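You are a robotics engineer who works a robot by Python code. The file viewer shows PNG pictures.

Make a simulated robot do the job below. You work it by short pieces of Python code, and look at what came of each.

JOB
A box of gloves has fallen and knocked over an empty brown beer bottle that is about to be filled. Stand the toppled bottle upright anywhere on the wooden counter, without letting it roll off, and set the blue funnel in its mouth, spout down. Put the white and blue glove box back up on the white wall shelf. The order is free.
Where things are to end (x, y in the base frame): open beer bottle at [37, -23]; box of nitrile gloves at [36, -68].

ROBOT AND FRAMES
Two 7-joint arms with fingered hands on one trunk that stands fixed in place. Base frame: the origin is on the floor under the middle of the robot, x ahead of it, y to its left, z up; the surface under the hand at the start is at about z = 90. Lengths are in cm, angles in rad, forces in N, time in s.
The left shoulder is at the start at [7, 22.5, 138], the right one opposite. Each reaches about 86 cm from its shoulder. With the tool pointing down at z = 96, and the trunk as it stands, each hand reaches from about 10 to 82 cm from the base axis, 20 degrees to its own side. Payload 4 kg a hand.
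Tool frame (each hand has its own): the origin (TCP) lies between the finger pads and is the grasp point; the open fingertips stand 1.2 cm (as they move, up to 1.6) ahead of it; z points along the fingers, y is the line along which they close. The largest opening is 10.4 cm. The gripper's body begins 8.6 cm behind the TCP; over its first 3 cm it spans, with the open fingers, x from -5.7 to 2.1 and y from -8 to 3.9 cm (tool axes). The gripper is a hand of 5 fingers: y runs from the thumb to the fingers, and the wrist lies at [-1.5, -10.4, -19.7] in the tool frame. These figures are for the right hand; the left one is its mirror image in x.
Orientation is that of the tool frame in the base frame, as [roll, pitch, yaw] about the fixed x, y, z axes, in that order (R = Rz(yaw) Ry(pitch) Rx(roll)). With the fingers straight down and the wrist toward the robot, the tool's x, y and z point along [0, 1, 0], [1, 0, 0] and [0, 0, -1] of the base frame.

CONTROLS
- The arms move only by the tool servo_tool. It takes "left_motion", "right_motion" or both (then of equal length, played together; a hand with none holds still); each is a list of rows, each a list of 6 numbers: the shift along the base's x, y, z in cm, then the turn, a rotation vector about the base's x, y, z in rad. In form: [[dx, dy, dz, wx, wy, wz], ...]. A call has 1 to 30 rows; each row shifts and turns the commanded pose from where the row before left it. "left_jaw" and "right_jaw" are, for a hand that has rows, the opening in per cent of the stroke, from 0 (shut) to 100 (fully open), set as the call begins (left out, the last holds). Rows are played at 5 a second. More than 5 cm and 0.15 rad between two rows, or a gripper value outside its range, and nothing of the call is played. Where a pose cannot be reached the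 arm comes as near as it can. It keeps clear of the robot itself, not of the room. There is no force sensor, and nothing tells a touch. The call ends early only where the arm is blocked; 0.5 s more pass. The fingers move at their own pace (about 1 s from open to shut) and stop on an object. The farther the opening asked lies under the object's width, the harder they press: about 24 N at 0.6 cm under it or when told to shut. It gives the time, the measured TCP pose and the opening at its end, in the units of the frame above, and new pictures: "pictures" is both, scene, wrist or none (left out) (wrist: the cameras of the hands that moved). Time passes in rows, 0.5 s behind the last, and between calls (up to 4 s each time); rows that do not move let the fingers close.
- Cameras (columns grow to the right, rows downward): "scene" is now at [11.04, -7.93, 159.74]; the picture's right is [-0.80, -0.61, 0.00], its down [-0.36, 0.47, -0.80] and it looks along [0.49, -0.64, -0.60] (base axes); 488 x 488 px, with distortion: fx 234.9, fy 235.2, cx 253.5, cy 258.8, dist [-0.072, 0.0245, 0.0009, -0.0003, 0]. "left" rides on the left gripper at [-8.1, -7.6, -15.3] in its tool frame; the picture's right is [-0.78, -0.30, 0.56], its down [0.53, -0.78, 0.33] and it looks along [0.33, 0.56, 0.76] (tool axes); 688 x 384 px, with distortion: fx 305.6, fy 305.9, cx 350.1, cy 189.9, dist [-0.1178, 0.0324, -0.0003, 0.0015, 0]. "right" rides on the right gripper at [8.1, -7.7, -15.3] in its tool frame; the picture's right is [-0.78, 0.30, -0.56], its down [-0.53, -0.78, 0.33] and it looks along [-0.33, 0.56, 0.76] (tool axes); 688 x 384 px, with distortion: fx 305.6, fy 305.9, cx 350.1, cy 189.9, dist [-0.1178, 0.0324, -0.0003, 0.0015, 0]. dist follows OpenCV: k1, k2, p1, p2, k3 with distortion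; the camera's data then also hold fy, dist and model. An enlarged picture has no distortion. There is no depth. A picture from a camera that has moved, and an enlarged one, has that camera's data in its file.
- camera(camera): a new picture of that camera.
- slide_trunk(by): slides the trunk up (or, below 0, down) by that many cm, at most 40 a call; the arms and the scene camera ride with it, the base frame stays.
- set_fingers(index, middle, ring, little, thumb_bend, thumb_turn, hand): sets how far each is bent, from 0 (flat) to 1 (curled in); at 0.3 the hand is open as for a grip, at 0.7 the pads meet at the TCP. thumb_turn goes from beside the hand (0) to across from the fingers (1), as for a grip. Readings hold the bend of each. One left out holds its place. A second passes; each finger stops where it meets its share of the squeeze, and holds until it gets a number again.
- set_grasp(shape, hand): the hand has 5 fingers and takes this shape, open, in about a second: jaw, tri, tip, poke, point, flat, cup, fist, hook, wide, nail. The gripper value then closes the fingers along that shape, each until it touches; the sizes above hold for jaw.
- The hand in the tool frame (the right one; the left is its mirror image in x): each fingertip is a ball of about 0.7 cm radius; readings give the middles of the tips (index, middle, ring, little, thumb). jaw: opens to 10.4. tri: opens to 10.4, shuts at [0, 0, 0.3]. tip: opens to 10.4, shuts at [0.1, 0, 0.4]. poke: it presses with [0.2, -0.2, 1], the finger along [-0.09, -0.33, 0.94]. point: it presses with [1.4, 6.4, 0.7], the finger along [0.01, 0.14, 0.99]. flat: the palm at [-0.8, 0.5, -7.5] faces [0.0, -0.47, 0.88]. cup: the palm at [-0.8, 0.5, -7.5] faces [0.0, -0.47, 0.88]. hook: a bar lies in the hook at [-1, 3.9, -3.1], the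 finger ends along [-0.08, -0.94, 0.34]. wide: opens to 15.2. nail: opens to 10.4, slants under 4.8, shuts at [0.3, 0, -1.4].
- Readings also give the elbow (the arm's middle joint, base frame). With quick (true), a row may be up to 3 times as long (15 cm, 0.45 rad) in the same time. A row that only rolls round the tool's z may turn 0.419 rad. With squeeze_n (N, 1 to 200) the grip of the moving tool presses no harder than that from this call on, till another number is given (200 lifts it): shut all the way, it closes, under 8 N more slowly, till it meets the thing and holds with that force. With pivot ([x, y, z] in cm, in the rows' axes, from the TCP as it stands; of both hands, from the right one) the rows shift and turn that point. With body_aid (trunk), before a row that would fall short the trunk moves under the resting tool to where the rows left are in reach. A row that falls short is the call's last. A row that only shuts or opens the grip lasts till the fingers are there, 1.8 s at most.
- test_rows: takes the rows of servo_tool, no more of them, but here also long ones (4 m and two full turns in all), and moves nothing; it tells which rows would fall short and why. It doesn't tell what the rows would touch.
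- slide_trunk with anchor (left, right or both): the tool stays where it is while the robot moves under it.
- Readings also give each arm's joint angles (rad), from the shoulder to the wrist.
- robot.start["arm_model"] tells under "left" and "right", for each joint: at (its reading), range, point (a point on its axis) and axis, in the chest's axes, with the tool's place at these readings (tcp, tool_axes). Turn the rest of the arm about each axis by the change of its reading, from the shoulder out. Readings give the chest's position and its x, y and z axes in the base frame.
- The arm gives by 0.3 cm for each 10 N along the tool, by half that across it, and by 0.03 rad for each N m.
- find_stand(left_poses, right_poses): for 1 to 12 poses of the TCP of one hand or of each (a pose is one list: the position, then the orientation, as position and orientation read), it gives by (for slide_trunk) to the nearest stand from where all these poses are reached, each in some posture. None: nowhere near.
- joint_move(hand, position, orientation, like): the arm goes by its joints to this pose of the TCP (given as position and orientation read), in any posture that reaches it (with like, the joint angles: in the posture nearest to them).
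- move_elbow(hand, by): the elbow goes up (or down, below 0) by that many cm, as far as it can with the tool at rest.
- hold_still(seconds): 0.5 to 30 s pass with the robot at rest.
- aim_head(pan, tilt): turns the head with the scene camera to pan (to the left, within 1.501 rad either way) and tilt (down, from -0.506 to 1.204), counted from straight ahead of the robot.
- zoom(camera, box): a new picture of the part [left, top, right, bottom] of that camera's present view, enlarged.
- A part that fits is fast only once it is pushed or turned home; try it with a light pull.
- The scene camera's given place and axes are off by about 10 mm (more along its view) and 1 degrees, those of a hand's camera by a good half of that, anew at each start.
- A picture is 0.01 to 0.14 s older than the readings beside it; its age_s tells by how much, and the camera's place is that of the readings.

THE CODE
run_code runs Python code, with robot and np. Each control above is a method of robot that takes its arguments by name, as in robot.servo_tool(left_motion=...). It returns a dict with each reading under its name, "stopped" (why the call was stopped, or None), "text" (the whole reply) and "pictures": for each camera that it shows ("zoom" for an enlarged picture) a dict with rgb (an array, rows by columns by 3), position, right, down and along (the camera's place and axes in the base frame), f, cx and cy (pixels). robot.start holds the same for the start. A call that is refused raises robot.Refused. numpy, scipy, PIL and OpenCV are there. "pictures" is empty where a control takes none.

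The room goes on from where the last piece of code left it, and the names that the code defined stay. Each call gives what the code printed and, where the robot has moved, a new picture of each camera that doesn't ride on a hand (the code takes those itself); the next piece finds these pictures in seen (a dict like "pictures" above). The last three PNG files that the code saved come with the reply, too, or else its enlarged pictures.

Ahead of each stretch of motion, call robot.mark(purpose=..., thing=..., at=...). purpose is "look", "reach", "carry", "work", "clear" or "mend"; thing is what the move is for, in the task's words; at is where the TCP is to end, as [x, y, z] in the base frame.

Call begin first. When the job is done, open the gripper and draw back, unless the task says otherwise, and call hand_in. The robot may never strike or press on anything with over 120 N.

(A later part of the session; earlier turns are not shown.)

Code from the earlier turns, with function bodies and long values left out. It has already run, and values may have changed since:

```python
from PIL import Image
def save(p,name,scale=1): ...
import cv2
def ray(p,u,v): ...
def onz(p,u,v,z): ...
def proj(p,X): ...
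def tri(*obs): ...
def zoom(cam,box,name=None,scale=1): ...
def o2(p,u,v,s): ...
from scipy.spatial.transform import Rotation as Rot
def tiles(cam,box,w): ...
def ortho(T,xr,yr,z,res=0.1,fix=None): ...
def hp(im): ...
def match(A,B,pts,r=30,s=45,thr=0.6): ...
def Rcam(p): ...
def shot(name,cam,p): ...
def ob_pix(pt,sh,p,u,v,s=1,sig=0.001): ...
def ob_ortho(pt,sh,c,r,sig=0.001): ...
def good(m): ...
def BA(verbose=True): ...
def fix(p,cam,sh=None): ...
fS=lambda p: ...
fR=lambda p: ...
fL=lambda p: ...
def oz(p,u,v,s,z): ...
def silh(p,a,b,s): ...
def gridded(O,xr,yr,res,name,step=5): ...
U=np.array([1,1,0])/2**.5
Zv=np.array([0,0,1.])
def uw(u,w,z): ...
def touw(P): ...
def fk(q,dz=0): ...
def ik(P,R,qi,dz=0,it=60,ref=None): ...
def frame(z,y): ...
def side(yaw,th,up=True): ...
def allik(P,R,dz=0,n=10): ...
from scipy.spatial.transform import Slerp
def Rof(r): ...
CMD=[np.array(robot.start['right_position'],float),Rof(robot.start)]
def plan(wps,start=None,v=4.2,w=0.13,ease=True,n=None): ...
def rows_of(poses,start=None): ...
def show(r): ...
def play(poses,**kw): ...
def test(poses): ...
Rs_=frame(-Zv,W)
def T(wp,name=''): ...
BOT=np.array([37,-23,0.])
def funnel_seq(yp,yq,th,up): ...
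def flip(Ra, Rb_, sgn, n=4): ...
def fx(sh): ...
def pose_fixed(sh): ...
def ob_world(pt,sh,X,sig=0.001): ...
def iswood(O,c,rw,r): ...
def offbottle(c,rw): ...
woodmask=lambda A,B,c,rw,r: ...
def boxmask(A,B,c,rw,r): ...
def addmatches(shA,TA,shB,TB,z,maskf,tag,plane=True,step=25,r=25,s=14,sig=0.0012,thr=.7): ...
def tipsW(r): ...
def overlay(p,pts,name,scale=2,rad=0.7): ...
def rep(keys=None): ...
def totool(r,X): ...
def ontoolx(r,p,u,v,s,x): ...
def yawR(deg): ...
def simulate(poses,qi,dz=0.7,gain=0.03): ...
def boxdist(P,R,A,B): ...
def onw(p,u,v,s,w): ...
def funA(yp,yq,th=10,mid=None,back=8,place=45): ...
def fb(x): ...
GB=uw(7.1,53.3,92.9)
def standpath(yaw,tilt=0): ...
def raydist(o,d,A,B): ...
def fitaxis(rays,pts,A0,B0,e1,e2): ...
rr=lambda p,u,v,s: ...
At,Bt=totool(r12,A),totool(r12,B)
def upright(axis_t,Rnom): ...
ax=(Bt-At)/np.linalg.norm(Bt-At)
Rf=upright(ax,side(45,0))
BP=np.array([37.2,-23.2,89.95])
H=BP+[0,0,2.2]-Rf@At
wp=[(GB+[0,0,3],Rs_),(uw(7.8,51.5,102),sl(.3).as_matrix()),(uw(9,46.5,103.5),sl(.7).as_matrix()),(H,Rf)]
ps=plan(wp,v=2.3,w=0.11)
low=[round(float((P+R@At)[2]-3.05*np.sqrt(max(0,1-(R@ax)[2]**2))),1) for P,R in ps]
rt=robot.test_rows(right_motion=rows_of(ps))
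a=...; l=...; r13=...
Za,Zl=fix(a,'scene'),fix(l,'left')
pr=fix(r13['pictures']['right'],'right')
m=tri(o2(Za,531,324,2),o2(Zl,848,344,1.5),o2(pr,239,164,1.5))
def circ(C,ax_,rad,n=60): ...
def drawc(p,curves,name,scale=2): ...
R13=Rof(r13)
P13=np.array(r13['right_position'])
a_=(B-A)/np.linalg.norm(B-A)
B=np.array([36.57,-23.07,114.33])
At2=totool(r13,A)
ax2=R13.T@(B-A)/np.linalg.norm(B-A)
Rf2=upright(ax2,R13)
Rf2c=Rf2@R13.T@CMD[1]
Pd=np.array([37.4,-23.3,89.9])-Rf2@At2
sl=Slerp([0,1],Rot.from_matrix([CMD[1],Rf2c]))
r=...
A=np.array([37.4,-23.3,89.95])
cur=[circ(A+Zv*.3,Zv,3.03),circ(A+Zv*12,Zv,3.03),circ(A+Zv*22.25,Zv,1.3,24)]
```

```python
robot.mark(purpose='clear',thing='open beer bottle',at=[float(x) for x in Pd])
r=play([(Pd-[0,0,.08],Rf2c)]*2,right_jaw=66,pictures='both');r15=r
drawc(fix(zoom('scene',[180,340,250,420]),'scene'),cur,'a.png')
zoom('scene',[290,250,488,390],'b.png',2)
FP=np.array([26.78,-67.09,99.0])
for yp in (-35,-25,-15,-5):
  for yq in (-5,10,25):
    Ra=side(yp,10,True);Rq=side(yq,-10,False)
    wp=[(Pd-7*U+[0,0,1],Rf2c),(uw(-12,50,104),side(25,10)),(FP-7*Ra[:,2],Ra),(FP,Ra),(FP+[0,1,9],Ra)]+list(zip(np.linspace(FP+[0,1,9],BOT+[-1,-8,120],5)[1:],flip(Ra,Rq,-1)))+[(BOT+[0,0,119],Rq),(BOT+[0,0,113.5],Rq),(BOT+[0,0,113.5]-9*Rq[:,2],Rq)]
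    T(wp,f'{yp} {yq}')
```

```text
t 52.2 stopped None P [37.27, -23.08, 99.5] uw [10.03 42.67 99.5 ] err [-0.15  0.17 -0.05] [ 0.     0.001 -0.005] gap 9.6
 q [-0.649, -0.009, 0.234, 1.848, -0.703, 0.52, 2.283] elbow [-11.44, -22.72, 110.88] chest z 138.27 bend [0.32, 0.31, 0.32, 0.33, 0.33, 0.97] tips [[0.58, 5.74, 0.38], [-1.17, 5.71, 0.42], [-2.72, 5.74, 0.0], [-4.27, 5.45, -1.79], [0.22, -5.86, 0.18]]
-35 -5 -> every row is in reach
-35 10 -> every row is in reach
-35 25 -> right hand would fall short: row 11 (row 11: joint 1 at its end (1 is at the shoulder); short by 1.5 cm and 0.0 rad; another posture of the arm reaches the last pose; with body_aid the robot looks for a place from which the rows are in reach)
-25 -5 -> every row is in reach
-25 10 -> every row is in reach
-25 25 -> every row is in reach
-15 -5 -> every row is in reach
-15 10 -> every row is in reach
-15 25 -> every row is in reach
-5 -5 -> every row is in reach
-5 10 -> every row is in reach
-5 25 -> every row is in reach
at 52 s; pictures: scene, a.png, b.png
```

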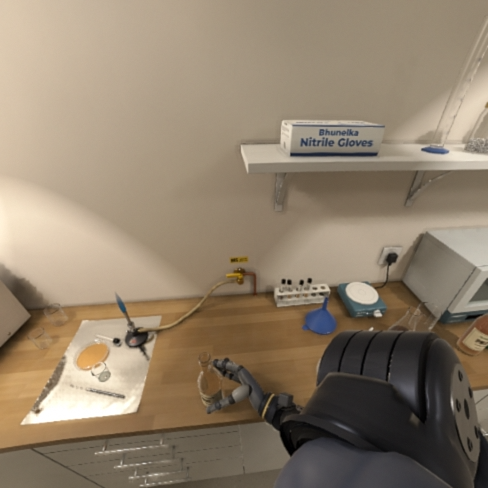

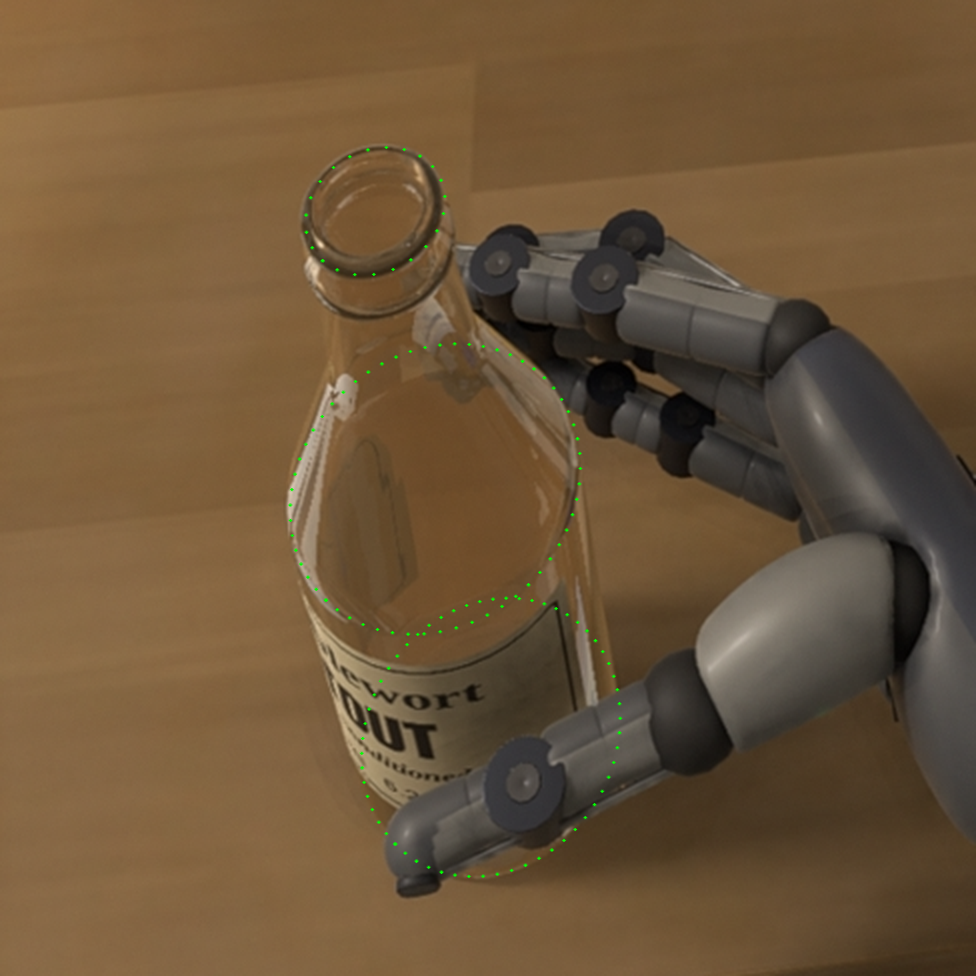

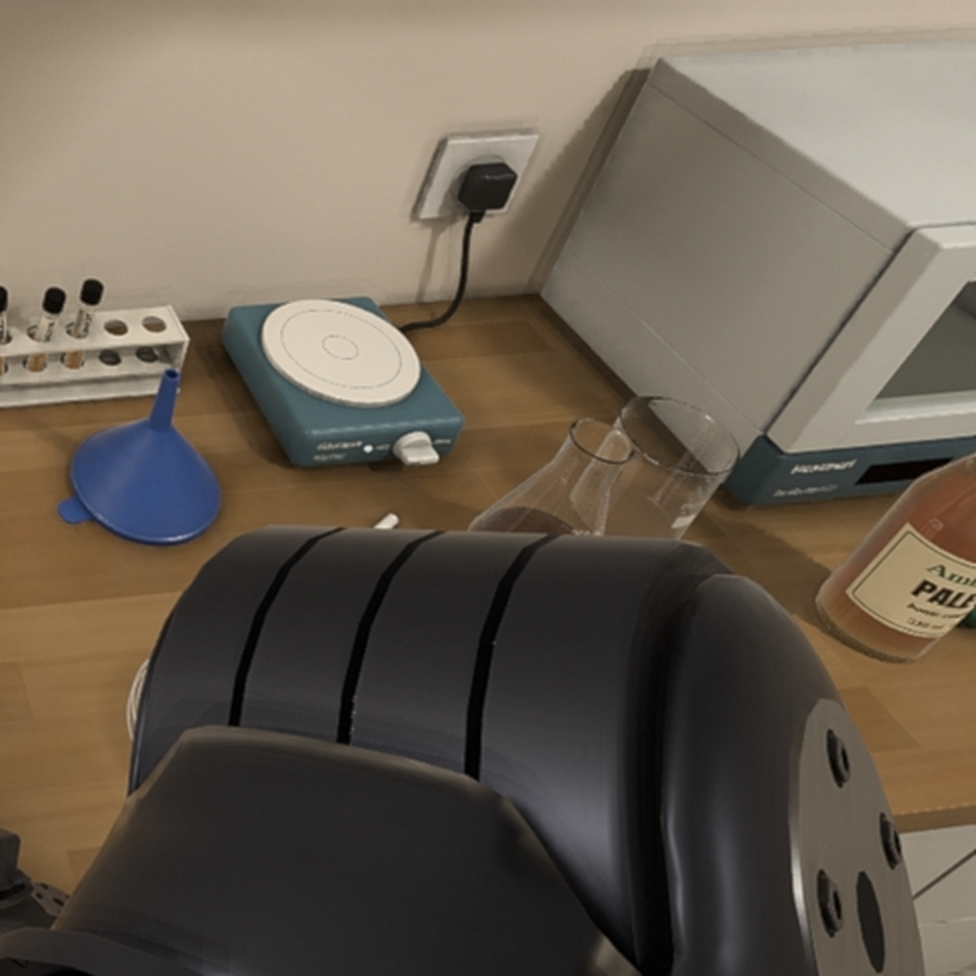

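```python
p=fix(zoom('scene',[290,250,488,390]),'scene')
print('flask',touw(oz(p,530,560,2,91)),'flask top',touw(oz(p,601,441,2,103)),'stirrer',touw(oz(p,297,466,2,90)),touw(oz(p,278,436,2,94)),'spout',touw(oz(p,171,374,2,102.75)))
YP=-30;Ra=side(YP,10,True)
preF=FP-7*Ra[:,2]
wp=[(Pd-7*U+[0,0,1.2],Rf2c),(uw(-13,49,104),side(20,10)),(uw(-25,55,102.5),side(-18,10)),(preF,Ra)]
ps=plan(wp,v=3.8,w=0.125);print(len(ps))
hp_=np.array([[.6,6.5,.5],[-2.8,6.5,.5],[-4.3,6.3,-1.8],[0,-6.5,.5],[-5.8,4,-8],[-5.8,-4,-12],[-1.5,-10.4,-19.7]])
dd=[];db=[]
for P,R in ps:
    X=P+hp_@R.T;dd.append(np.linalg.norm(X[:,:2]-FP[:2],axis=1).min());db.append(np.linalg.norm(X[:,:2]-[37.45,-23.25],axis=1).min())
print(np.round(dd,1),np.round(db,1),min((P+hp_@R.T)[:,2].min() for P,R in ps),min(touw(P+hp_@R.T)[:,0].min() for P,R in ps))
rt=robot.test_rows(right_motion=rows_of(ps));print(rt['text'][:300])
if 'every row' in rt['text'] and min(dd)>5.5 and min(db)>5:
    robot.mark(purpose='reach',thing='blue funnel',at=[float(x) for x in FP])
    r=play(ps)
    r=robot.set_grasp(shape='tri',hand='right');show(r);r16=r
    Rp=robot.camera(camera='right')['pictures']['right'];overlay(fix(Rp,'right'),tipsW(r),'a.png',1.5)
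    Zs17=zoom('scene',[270,280,380,390],'b.png',2)
```

```text
flask [-54.08  55.97  91.  ] flask top [-54.9  56.7 103. ] stirrer [-41.71  67.03  90.  ] [-39.07  66.97  94.  ] spout [-28.44  66.3  102.75]
16
[34.2 31.4 28.5 25.8 23.2 20.9 17.7 15.2 13.2 11.3  9.9  8.9  8.2  8.
  8.6  9.1] [ 6.4  8.  10.1 12.  14.  16.4 18.9 21.  22.8 24.4 26.2 28.1 30.4 33.5
 35.7 35.7] 94.30183252416234 -37.03
every row is in reach
right fingertips at the last pose, as now bent (base frame): [[18.2, -68.7, 100.8], [18.0, -68.6, 99.1], [17.4, -68.4, 97.6], [15.8, -67.1, 96.3], [23.8, -58.7, 100.3]]
t 58.3 stopped None P [20.62, -63.47, 100.25] uw [-30.3   59.46 100.25] err [-0.19  0.17  0.03] [ 0.003 -0.006 -0.   ] gap 9.6
 q [-0.782, 1.337, -0.609, 1.829, 2.588, 1.705, 1.107] elbow [2.05, -54.22, 130.93] chest z 138.34 bend [0.32, 0.31, 0.32, 0.32, 0.33, 0.97] tips [[0.58, 5.74, 0.38], [-1.17, 5.71, 0.42], [-2.72, 5.74, 0.0], [-4.25, 5.58, -1.75], [0.22, -5.86, 0.18]]
t 59.2 stopped None P [20.68, -63.3, 100.36] uw [-30.14  59.38 100.36] err [-0.13  0.34  0.14] [ 0.004 -0.004  0.001] gap 9.85
 q [-0.782, 1.337, -0.609, 1.833, 2.59, 1.705, 1.105] elbow [2.05, -54.22, 130.93] chest z 138.34 bend [0.3, 0.3, 0.91, 0.93, 0.33, 0.97] tips [[0.77, 5.8, 0.28], [-0.93, 5.93, 0.39], [-2.49, -0.8, -4.97], [-3.68, -0.9, -5.71], [0.07, -5.89, 0.24]]
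at 59 s; pictures: scene, a.png, b.png
```

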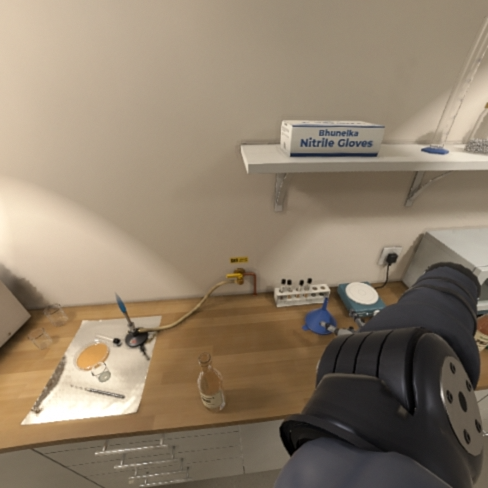

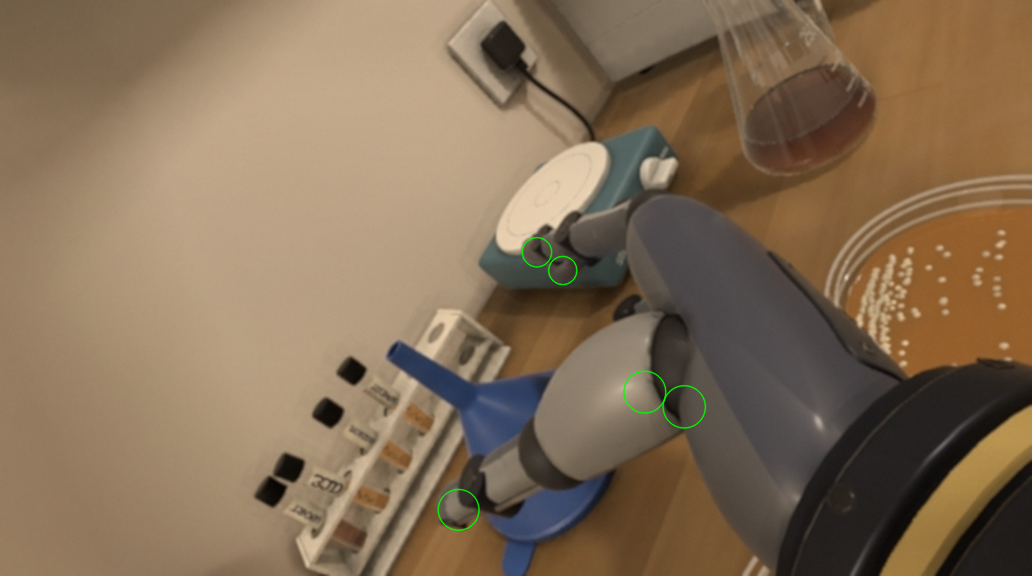

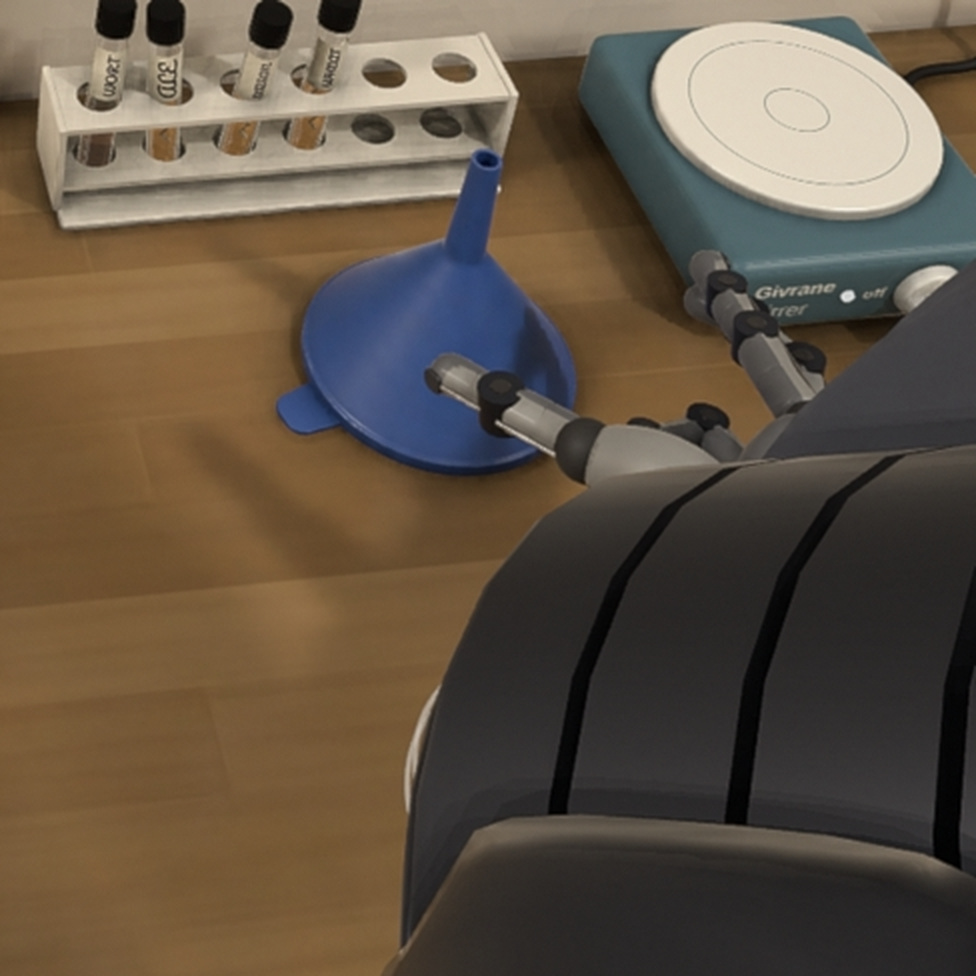

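```python
a=zoom('scene',[300,290,360,350],'a.png',2);b=zoom('right',[230,210,410,310],'b.png',1.5)
Za,Zb=fix(a,'scene'),fix(b,'right')
```

```text
at 59 s; pictures: a.png, b.png
```

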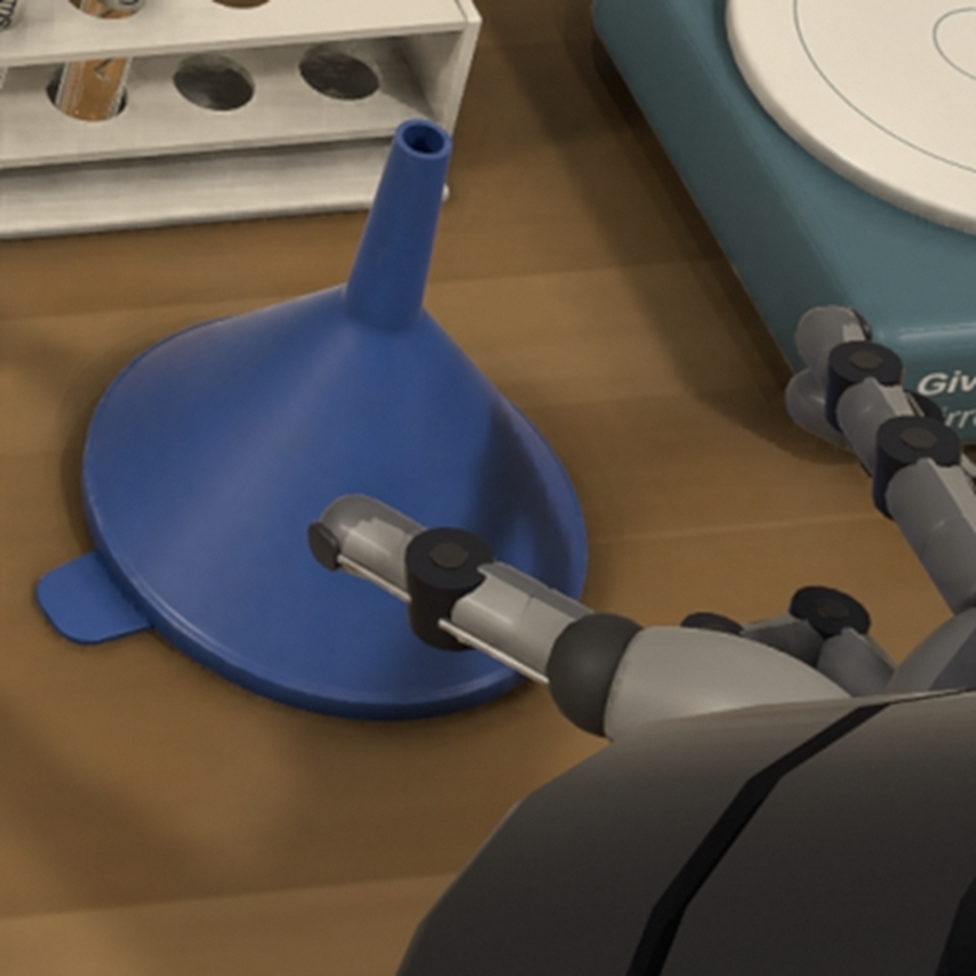

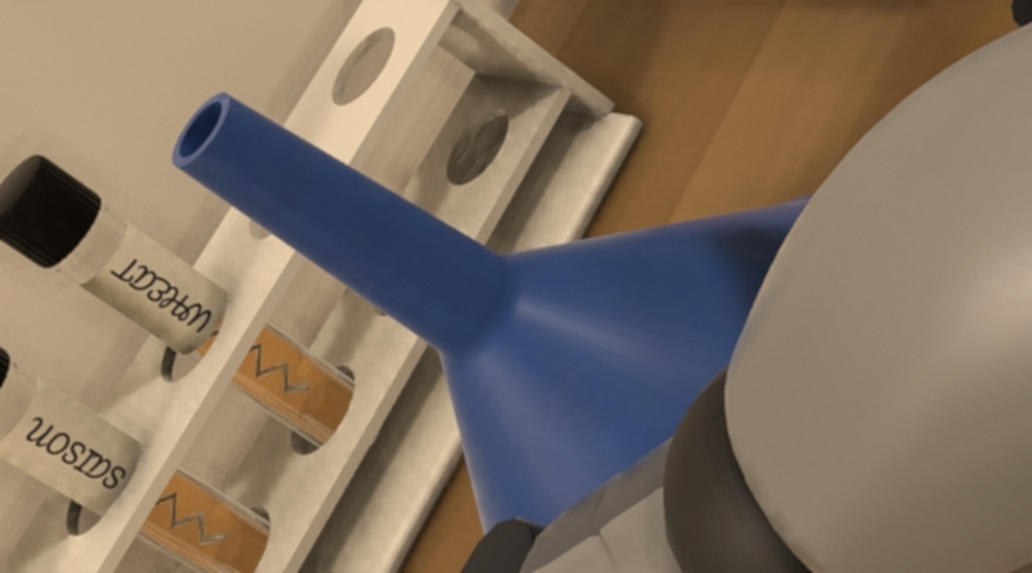

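```python
tip=tri(o2(Za,423,139,2),o2(Zb,201,130,1.5));root=tri(o2(Za,385,301,2),o2(Zb,472,303,1.5));print(tip,root)
print(totool(r16,tip[0]),totool(r16,root[0]))
print('tip dia',np.hypot(226-177,94-167)/1.5/Zb['f']*((tip[0]-Zb['position'])@Zb['along']),'root dia',np.hypot(503-441,254-352)/1.5/Zb['f']*((root[0]-Zb['position'])@Zb['along']))
tw=tipsW(r16);print([((proj(Za,t)+.5)*2).round() for t in tw])
for nm,uv in (('index',(828,338)),('middle',(818,400)),('thumb',(352,527))):
    o,d=ray(*o2(Za,*uv,2));i={'index':0,'middle':1,'thumb':4}[nm];v=tw[i]-o;print(nm,(o+d*(v@d)-tw[i])@Rof(r16))
```

```text
(array([ 26.77, -67.31, 102.48]), [0.03, 0.03]) (array([ 26.71, -67.28,  97.41]), [0.0, 0.0])
[3.342 0.422 6.806] [-1.664  0.452  7.611]
tip dia 1.2058090794851624 root dia 1.7530105193065546
[array([826., 340.]), array([817., 399.]), array([726., 724.]), array([741., 797.]), array([353., 532.])]
index [ 0.038  0.05  -0.011]
middle [-0.011  0.017 -0.031]
thumb [0.06  0.018 0.053]
at 59 s; pictures: none, as the robot has not moved
```

```python
Pt=np.array([26.74,-67.29,98.93])-0.25*Ra[:,2]
GF=CMD[0]+(Pt-np.array(r16['right_position']))+np.array([0.02,0.05,0.03])
robot.mark(purpose='reach',thing='blue funnel',at=[float(x) for x in Pt])
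r=play(plan([(GF,Ra)],v=2),right_jaw=38);r17=r
a=zoom('scene',[300,290,360,350]);b=zoom('right',[230,170,450,293])
Za,Zb=fix(a,'scene'),fix(b,'right')
pts=np.r_[tipsW(r)[[0,1,4]]]
overlay(Za,pts,'a.png');overlay(Zb,pts,'b.png',1.5)
print(totool(r,tip[0]),totool(r,root[0]))
```

```text
t 60.7 stopped None P [26.5, -67.41, 98.97] uw [-28.93  66.4   98.97] err [-0.18  0.05  0.11] [ 0.004 -0.004  0.001] gap 3.94
 q [-0.618, 1.283, -0.559, 1.658, 2.599, 1.504, 0.983] elbow [2.46, -53.93, 128.93] chest z 138.34 bend [0.56, 0.56, 0.95, 0.96, 0.55, 1.0] tips [[0.9, 2.57, 0.37], [-0.89, 2.54, 0.29], [-2.54, -0.74, -5.48], [-3.65, -0.84, -6.16], [0.02, -2.58, 0.26]]
[ 3.488 -0.239 -0.422] [-1.518 -0.21   0.384]
at 61 s; pictures: scene, a.png, b.png
```

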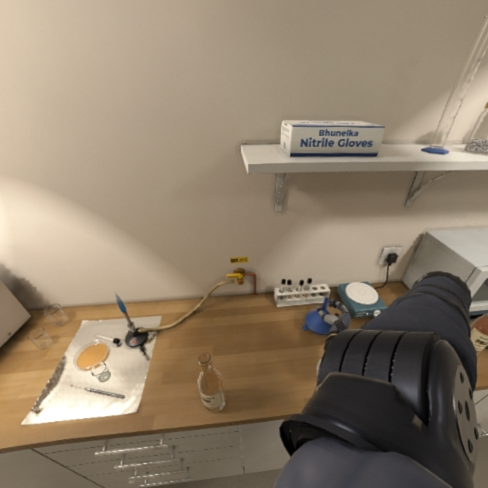

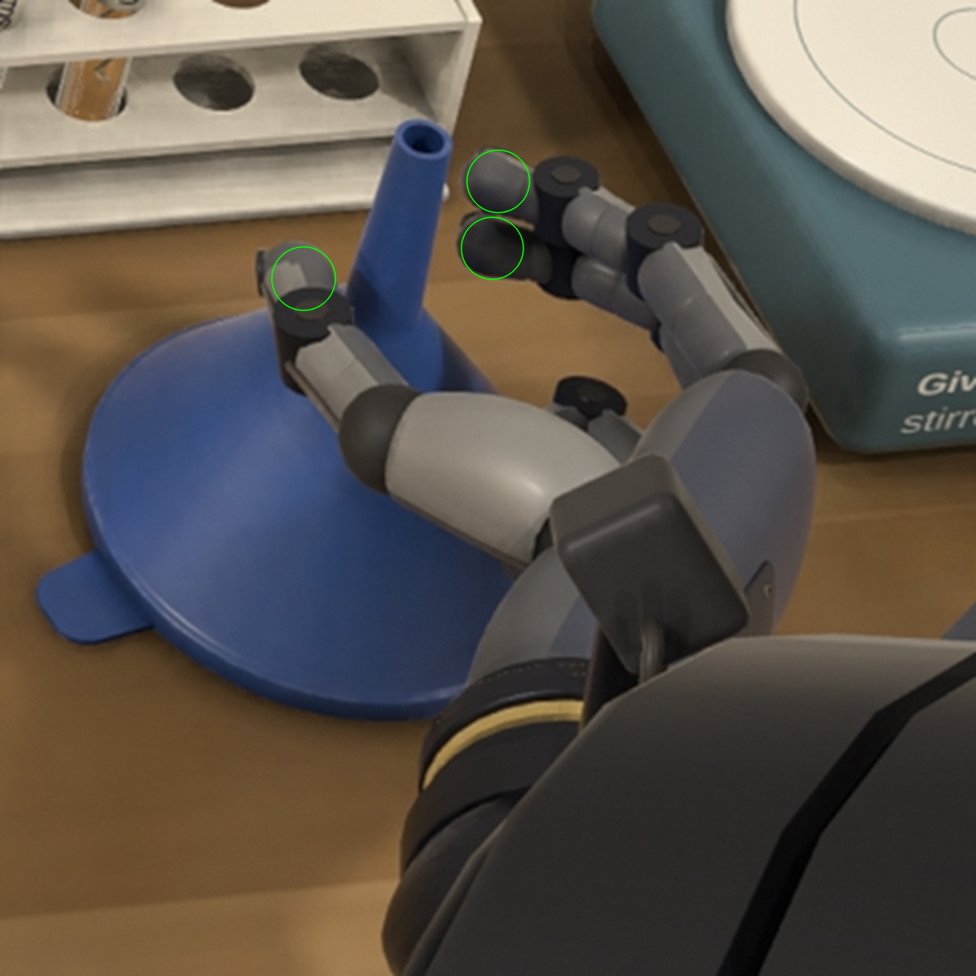

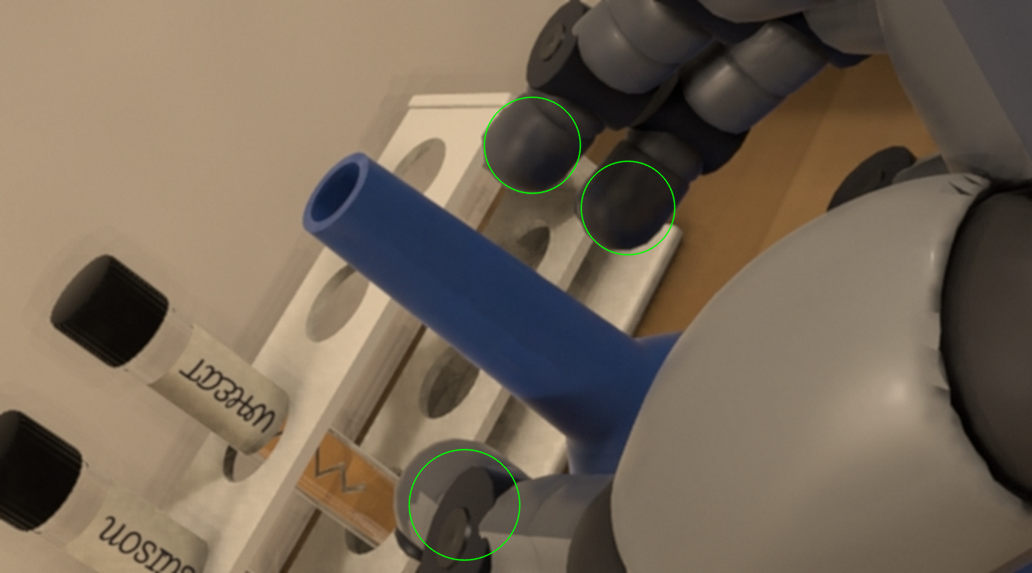

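```python
tip2=tri(o2(Za,423,139,2),o2(Zb,336,193,1.5));root2=tri(o2(Za,385,301,2),o2(Zb,603,388,1.5));tt,rt_=totool(r17,tip2[0]),totool(r17,root2[0]);print(tt,rt_,tip2[1],root2[1])
mid=rt_+(tt-rt_)*(0-rt_[0])/(tt[0]-rt_[0]);print(mid)
GF=GF+Ra@np.array([0,np.clip(mid[1],-.4,.4),np.clip(mid[2]-0.25,-.3,.3)])-[0,0,0.2]
r=play([(GF,Ra)]*10,right_jaw=0,squeeze_n=12);r18=r
a=zoom('scene',[300,290,360,350]);b=zoom('right',[230,170,450,293])
Za,Zb=fix(a,'scene'),fix(b,'right')
pts=np.r_[tipsW(r)[[0,1,4]]]
overlay(Za,pts,'a.png');overlay(Zb,pts,'b.png',1.5)
```

```text
[ 3.453 -0.182 -0.394] [-1.515 -0.161  0.4  ] [0.05, 0.05] [0.04, 0.04]
[ 0.    -0.168  0.158]
t 62.9 stopped None P [26.76, -67.21, 98.69] uw [-28.6   66.45  98.69] err [0.08 0.06 0.02] [ 0.004 -0.004  0.001] gap 1.03
 q [-0.613, 1.272, -0.56, 1.656, 2.594, 1.506, 0.976] elbow [2.28, -53.65, 128.86] chest z 138.34 bend [0.66, 0.65, 1.0, 1.0, 0.65, 1.0] tips [[0.75, 1.11, 0.41], [-0.91, 1.24, 0.39], [-2.43, -0.76, -6.26], [-3.62, -0.79, -6.78], [-0.01, -1.41, 0.32]]
at 63 s; pictures: scene, a.png, b.png
```

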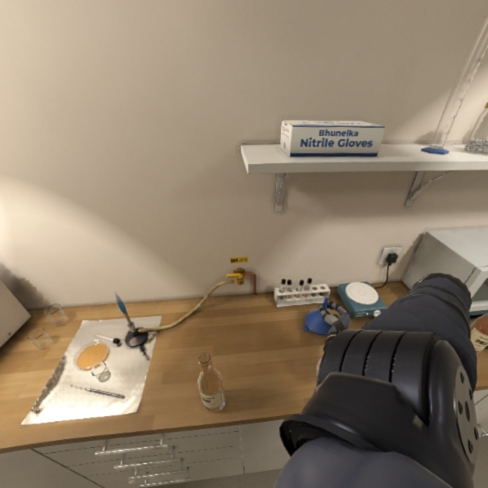

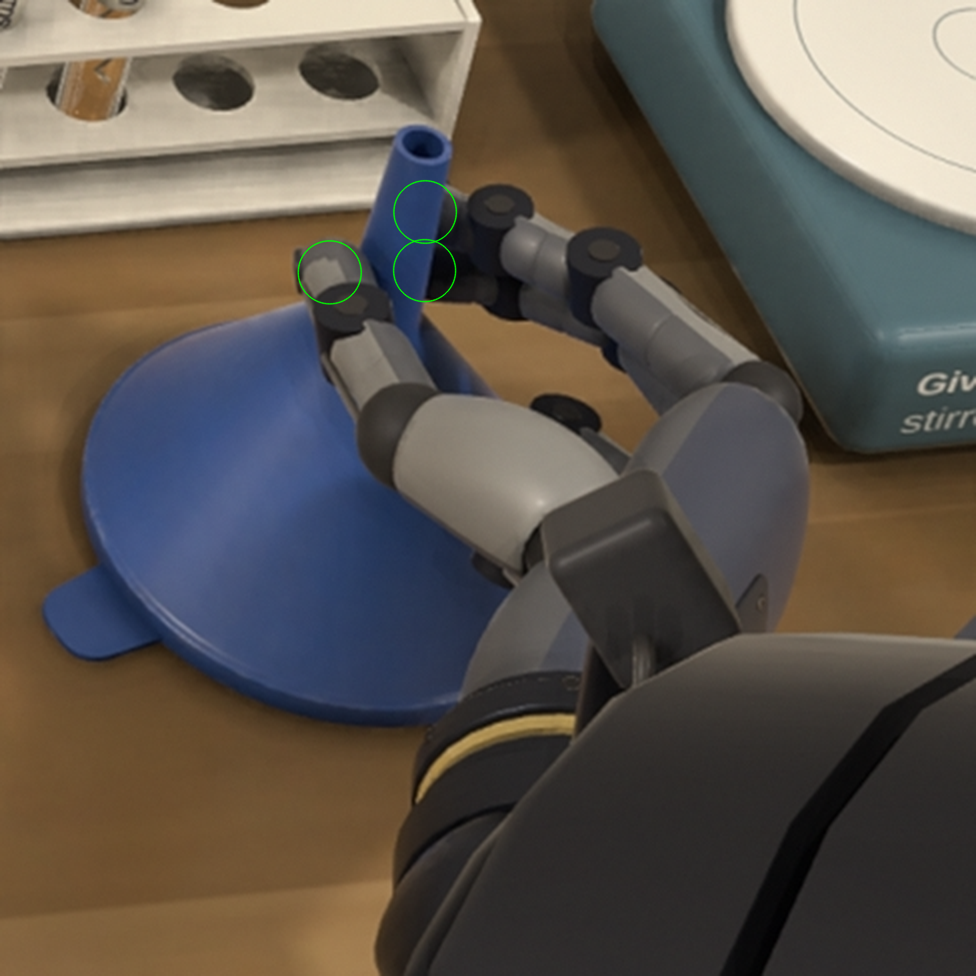

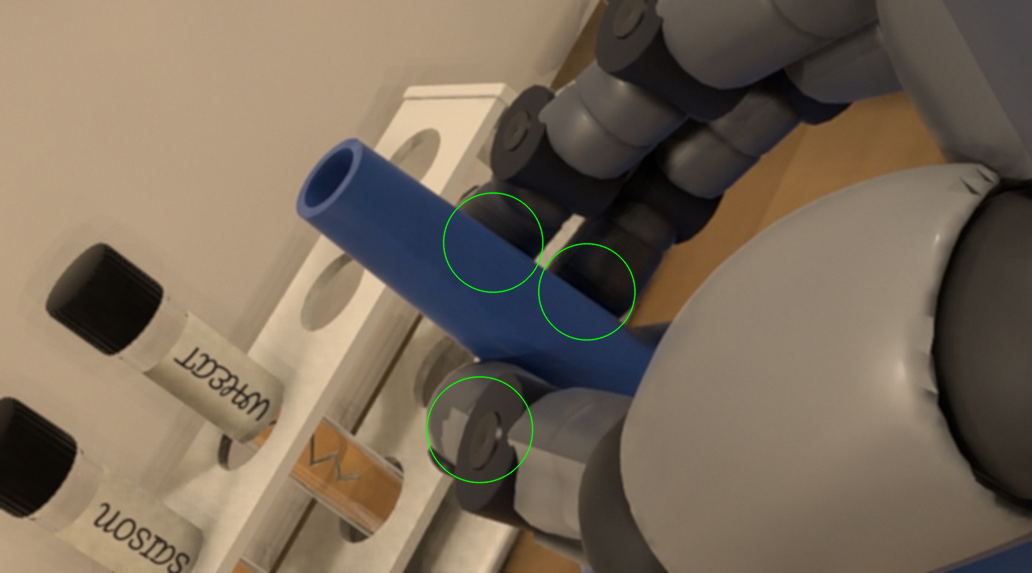

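```python
tip3=tri(o2(Za,422,145,2),o2(Zb,328,179,1.5));tipT=totool(r18,tip3[0]);axT=Rof(r18).T@Zv;print(tipT,axT,tip3[1])
Zref=b
s_=fix(zoom('scene',[190,345,222,377],'a.png',2),'scene');l_=fix(zoom('left',[640,250,688,290],'b.png',1.5),'left')
MO=np.array([37.45,-23.27,112.3])
def funnel_pts(P,R):
    t=P+R@tipT;a=R@axT
    return np.r_[[t],circ(t-12.55*a,a,7.3,16),circ(t-8.5*a,a,3.2,8)]
handp=np.array([[8.1,-8.4,-17],[10,-8.4,-17],[-1.5,-10.4,-19.7],[-5.8,3,-8],[2.4,3,-8],[0,-5,-7]]);handr=np.array([3,2,5,1,1,1.5])
def carry(yq):
    Rq=upright(-axT,side(yq,-10,False))
    Ph=MO+[0,0,2.5]-Rq@tipT
    Rs4=flip(Ra,Rq,-1,8)
    wp=[(GF+[0,0,4],Ra),(GF+[0.3,2.5,10],Rs4[0]),(GF+[1.5,8,16],Rs4[2]),(np.array([31.5,-49,119]),Rs4[4]),(np.array([35,-37,121]),Rs4[6]),(Ph+[-0.5,-4,2],Rq),(Ph,Rq)]
    return plan(wp,v=3.2,w=0.145),Rq,Ph
for yq in (-10,0,10):
    ps,Rq,Ph=carry(yq);print(yq,len(ps),Ph)
    F_=np.array([funnel_pts(P,R) for P,R in ps]);Hh=np.array([P+handp@R.T for P,R in ps])
    def dbot(X): return np.hypot(np.linalg.norm(X[...,:2]-MO[:2],axis=-1),np.maximum(X[...,2]-112.3,0))
    print(' funnel minz',F_[...,2].min(1).round(0),'maxw',touw(F_)[...,1].max(),'minu',touw(F_)[...,0].min(),'dbot',dbot(F_).min().round(1),'hand minz',(Hh[...,2]-handr).min().round(1),'dbot',(dbot(Hh)-handr).min().round(1))
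    if len(ps)<=30: T(ps)
```

```text
[ 3.573  0.051 -0.583] [ 0.985 -0.005 -0.172] [0.02, 0.02]
-10 27 [ 37.399 -23.331 118.42 ]
 funnel minz [ 92.  94.  96.  97.  98.  99. 100. 101. 103. 104. 106. 108. 110. 112.
 114. 116. 118. 118. 118. 118. 118. 118. 117. 117. 117. 115. 115.] maxw 73.81 minu -36.71 dbot 2.5 hand minz 95.2 dbot 7.3
 -> every row is in reach
0 27 [ 37.41  -23.339 118.42 ]
 funnel minz [ 92.  94.  96.  97.  98.  99. 100. 101. 103. 104. 106. 108. 110. 112.
 114. 116. 118. 118. 118. 118. 118. 118. 117. 117. 117. 115. 115.] maxw 73.82 minu -36.69 dbot 2.5 hand minz 95.2 dbot 7.4
 -> every row is in reach
10 27 [ 37.423 -23.345 118.42 ]
 funnel minz [ 92.  94.  96.  97.  98.  99. 100. 101. 103. 104. 106. 108. 110. 112.
 114. 116. 118. 118. 118. 118. 118. 118. 117. 117. 117. 115. 115.] maxw 73.83 minu -36.67 dbot 2.5 hand minz 95.2 dbot 7.4
 -> every row is in reach
at 63 s; pictures: scene, a.png, b.png
```

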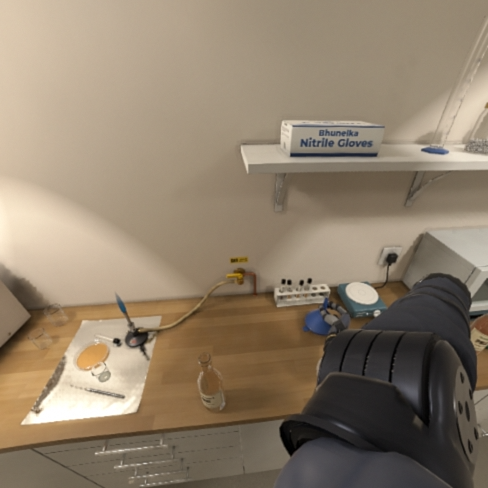

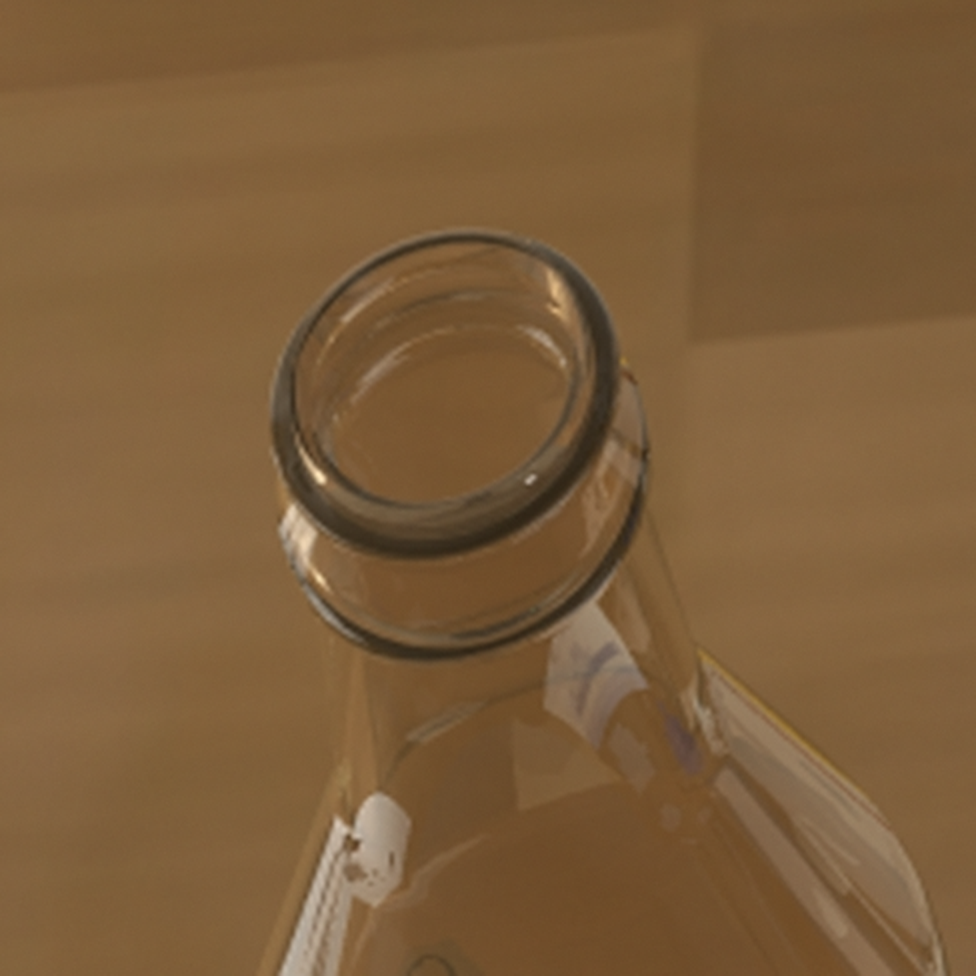

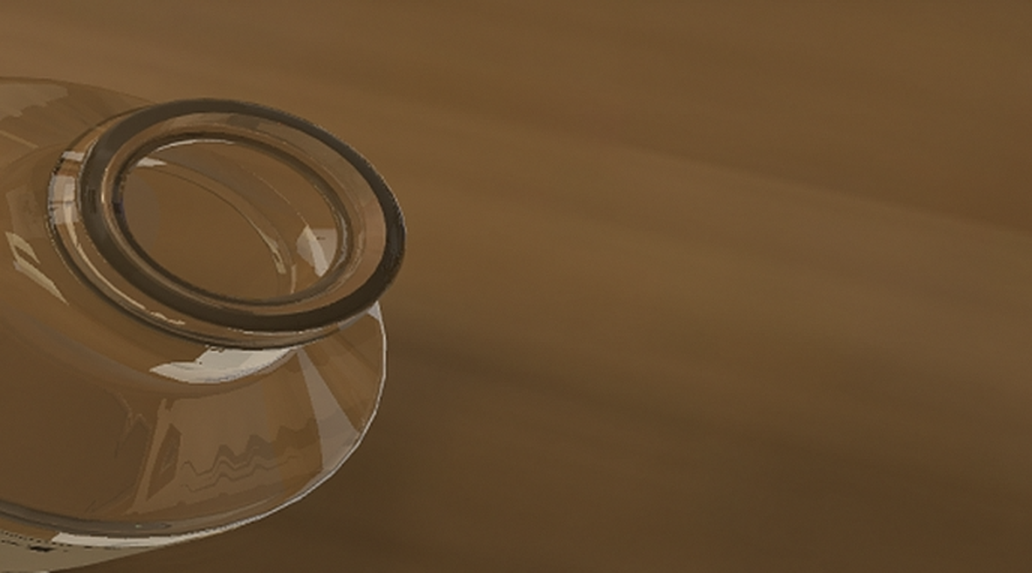

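```python
m=tri(o2(s_,447,394,2),o2(l_,244,214,1.5));print('mouth',m);sM=s_
MO=oz(s_,447,394,2,112.2);print(MO,oz(l_,244,214,1.5,112.2));MO=np.array([MO[0],MO[1],112.4])
ps,Rq,Ph=carry(0)
Hh=np.array([P+handp@R.T for P,R in ps]);hz=(Hh[...,2]-handr).min(1);print(hz.round(0))
if hz.min()>94.5:
    robot.mark(purpose='carry',thing='blue funnel',at=[float(x) for x in Ph-[0,0,4.4]])
    r=play(ps,pictures='both');r19=r
    a=zoom('scene',[165,295,255,385],'a.png',2);b=zoom('right',[150,120,450,287],'b.png',1.5)
    Za,Zb=fix(a,'scene'),fix(b,'right')
    b2=zoom('right',[230,170,450,293]);Image.fromarray(np.hstack([Zref['rgb'],b2['rgb']])).save('c.png')
```

```text
mouth (array([ 37.49, -23.38, 112.02]), [0.07, 0.07])
[ 37.4  -23.24 112.2 ] [ 37.48 -23.41 112.2 ]
[ 95.  98. 101. 101. 101. 101. 100. 100. 100. 100. 101. 101. 101. 102.
 103. 104. 104. 104. 104. 104. 104. 105. 105. 105. 106. 104. 104.]
t 71.3 stopped None P [37.36, -23.39, 118.57] uw [  9.88  42.96 118.57] err [-0.   -0.08  0.05] [0.005 0.    0.003] gap 1.12
 q [-0.881, 0.628, 0.244, 2.414, -0.461, 0.393, -0.609] elbow [-12.5, -42.13, 120.08] chest z 138.22 bend [0.68, 0.67, 1.0, 1.0, 0.65, 1.0] tips [[0.89, 0.98, 0.39], [-0.89, 1.21, 0.31], [-2.51, -0.34, -6.63], [-3.71, -0.64, -7.06], [-0.01, -1.41, 0.32]]
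at 71 s; pictures: scene, a.png, b.png, c.png
```

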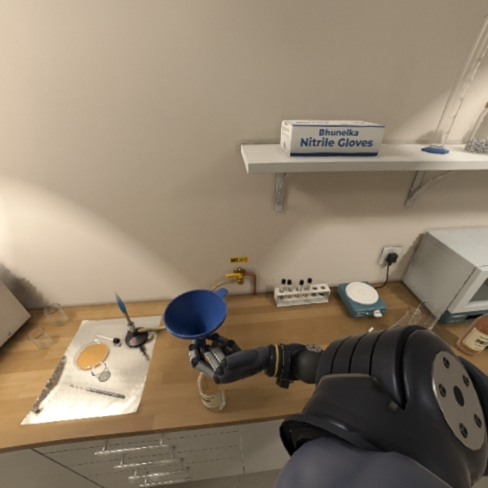

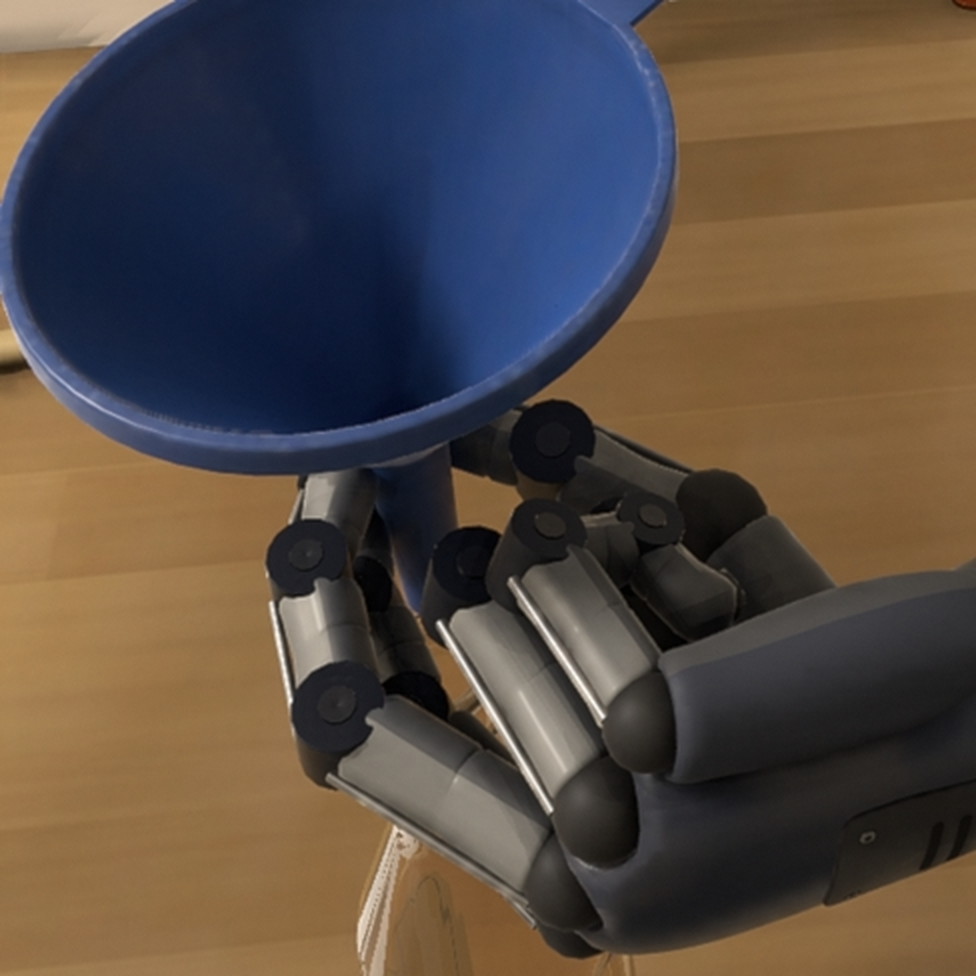

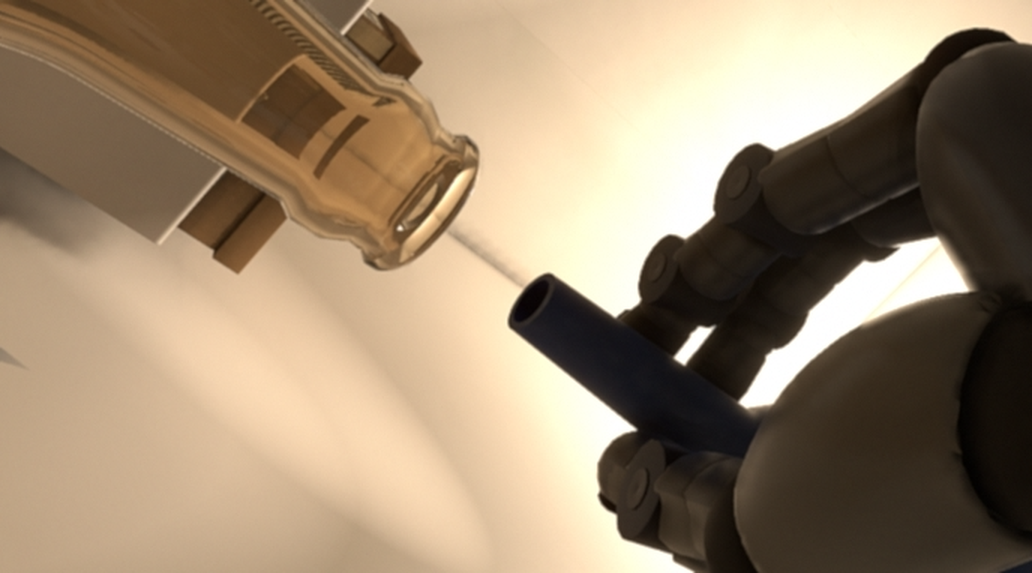

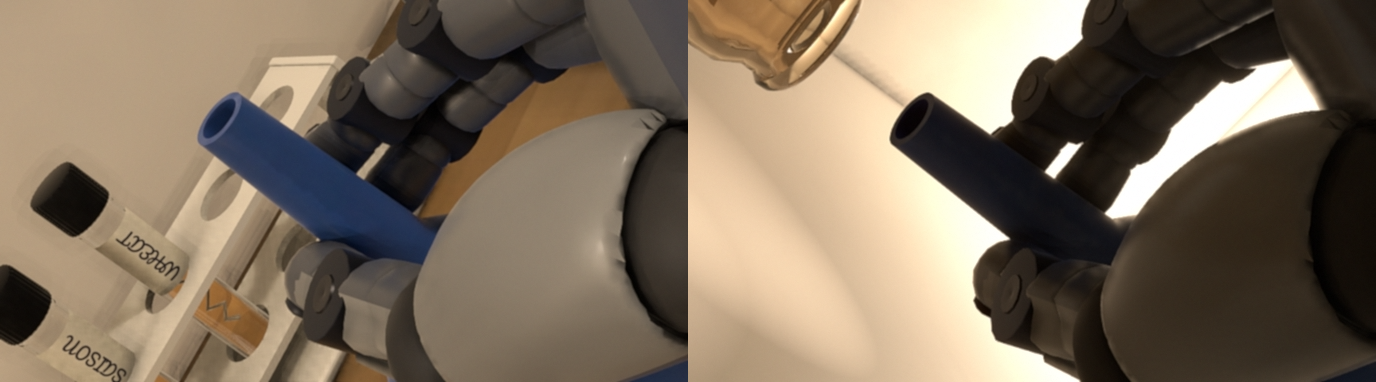

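```python
mo=tri(o2(sM,447,394,2),o2(l_,244,214,1.5),o2(Zb,419,202,1.5));print('lip centre',mo)
R19=Rof(r19);P19=np.array(r19['right_position']);tp=P19+R19@tipT;aa=R19@axT;print('predicted tip',tp,aa)
o,d=ray(*o2(Zb,532,302,1.5));tpm=o+d*((tp-o)@d);print('tip on ray',tpm,tpm-tp,d)
sz=fix(zoom('scene',[155,275,240,360]),'scene');lz=fix(zoom('left',[580,230,688,340]),'left')
cur=[circ(tp-12.5*aa,aa,5.7,80),circ(tp-5.1*aa,aa,.85,16),circ(tp,aa,.6,12),circ(mo[0],Zv,1.32,24)]
drawc(sz,cur,'a.png');drawc(lz,cur,'b.png',1.5);drawc(Zb,cur[1:],'c.png',1.5)
```

```text
lip centre (array([ 37.37, -23.23, 112.38]), [0.07, 0.17, 0.11])
predicted tip [ 37.399 -23.302 114.95 ] [-0.     0.005 -1.   ]
tip on ray [ 37.39  -23.35  115.022] [-0.009 -0.047  0.072] [0.807 0.44  0.394]
at 71 s; pictures: a.png, b.png, c.png
```

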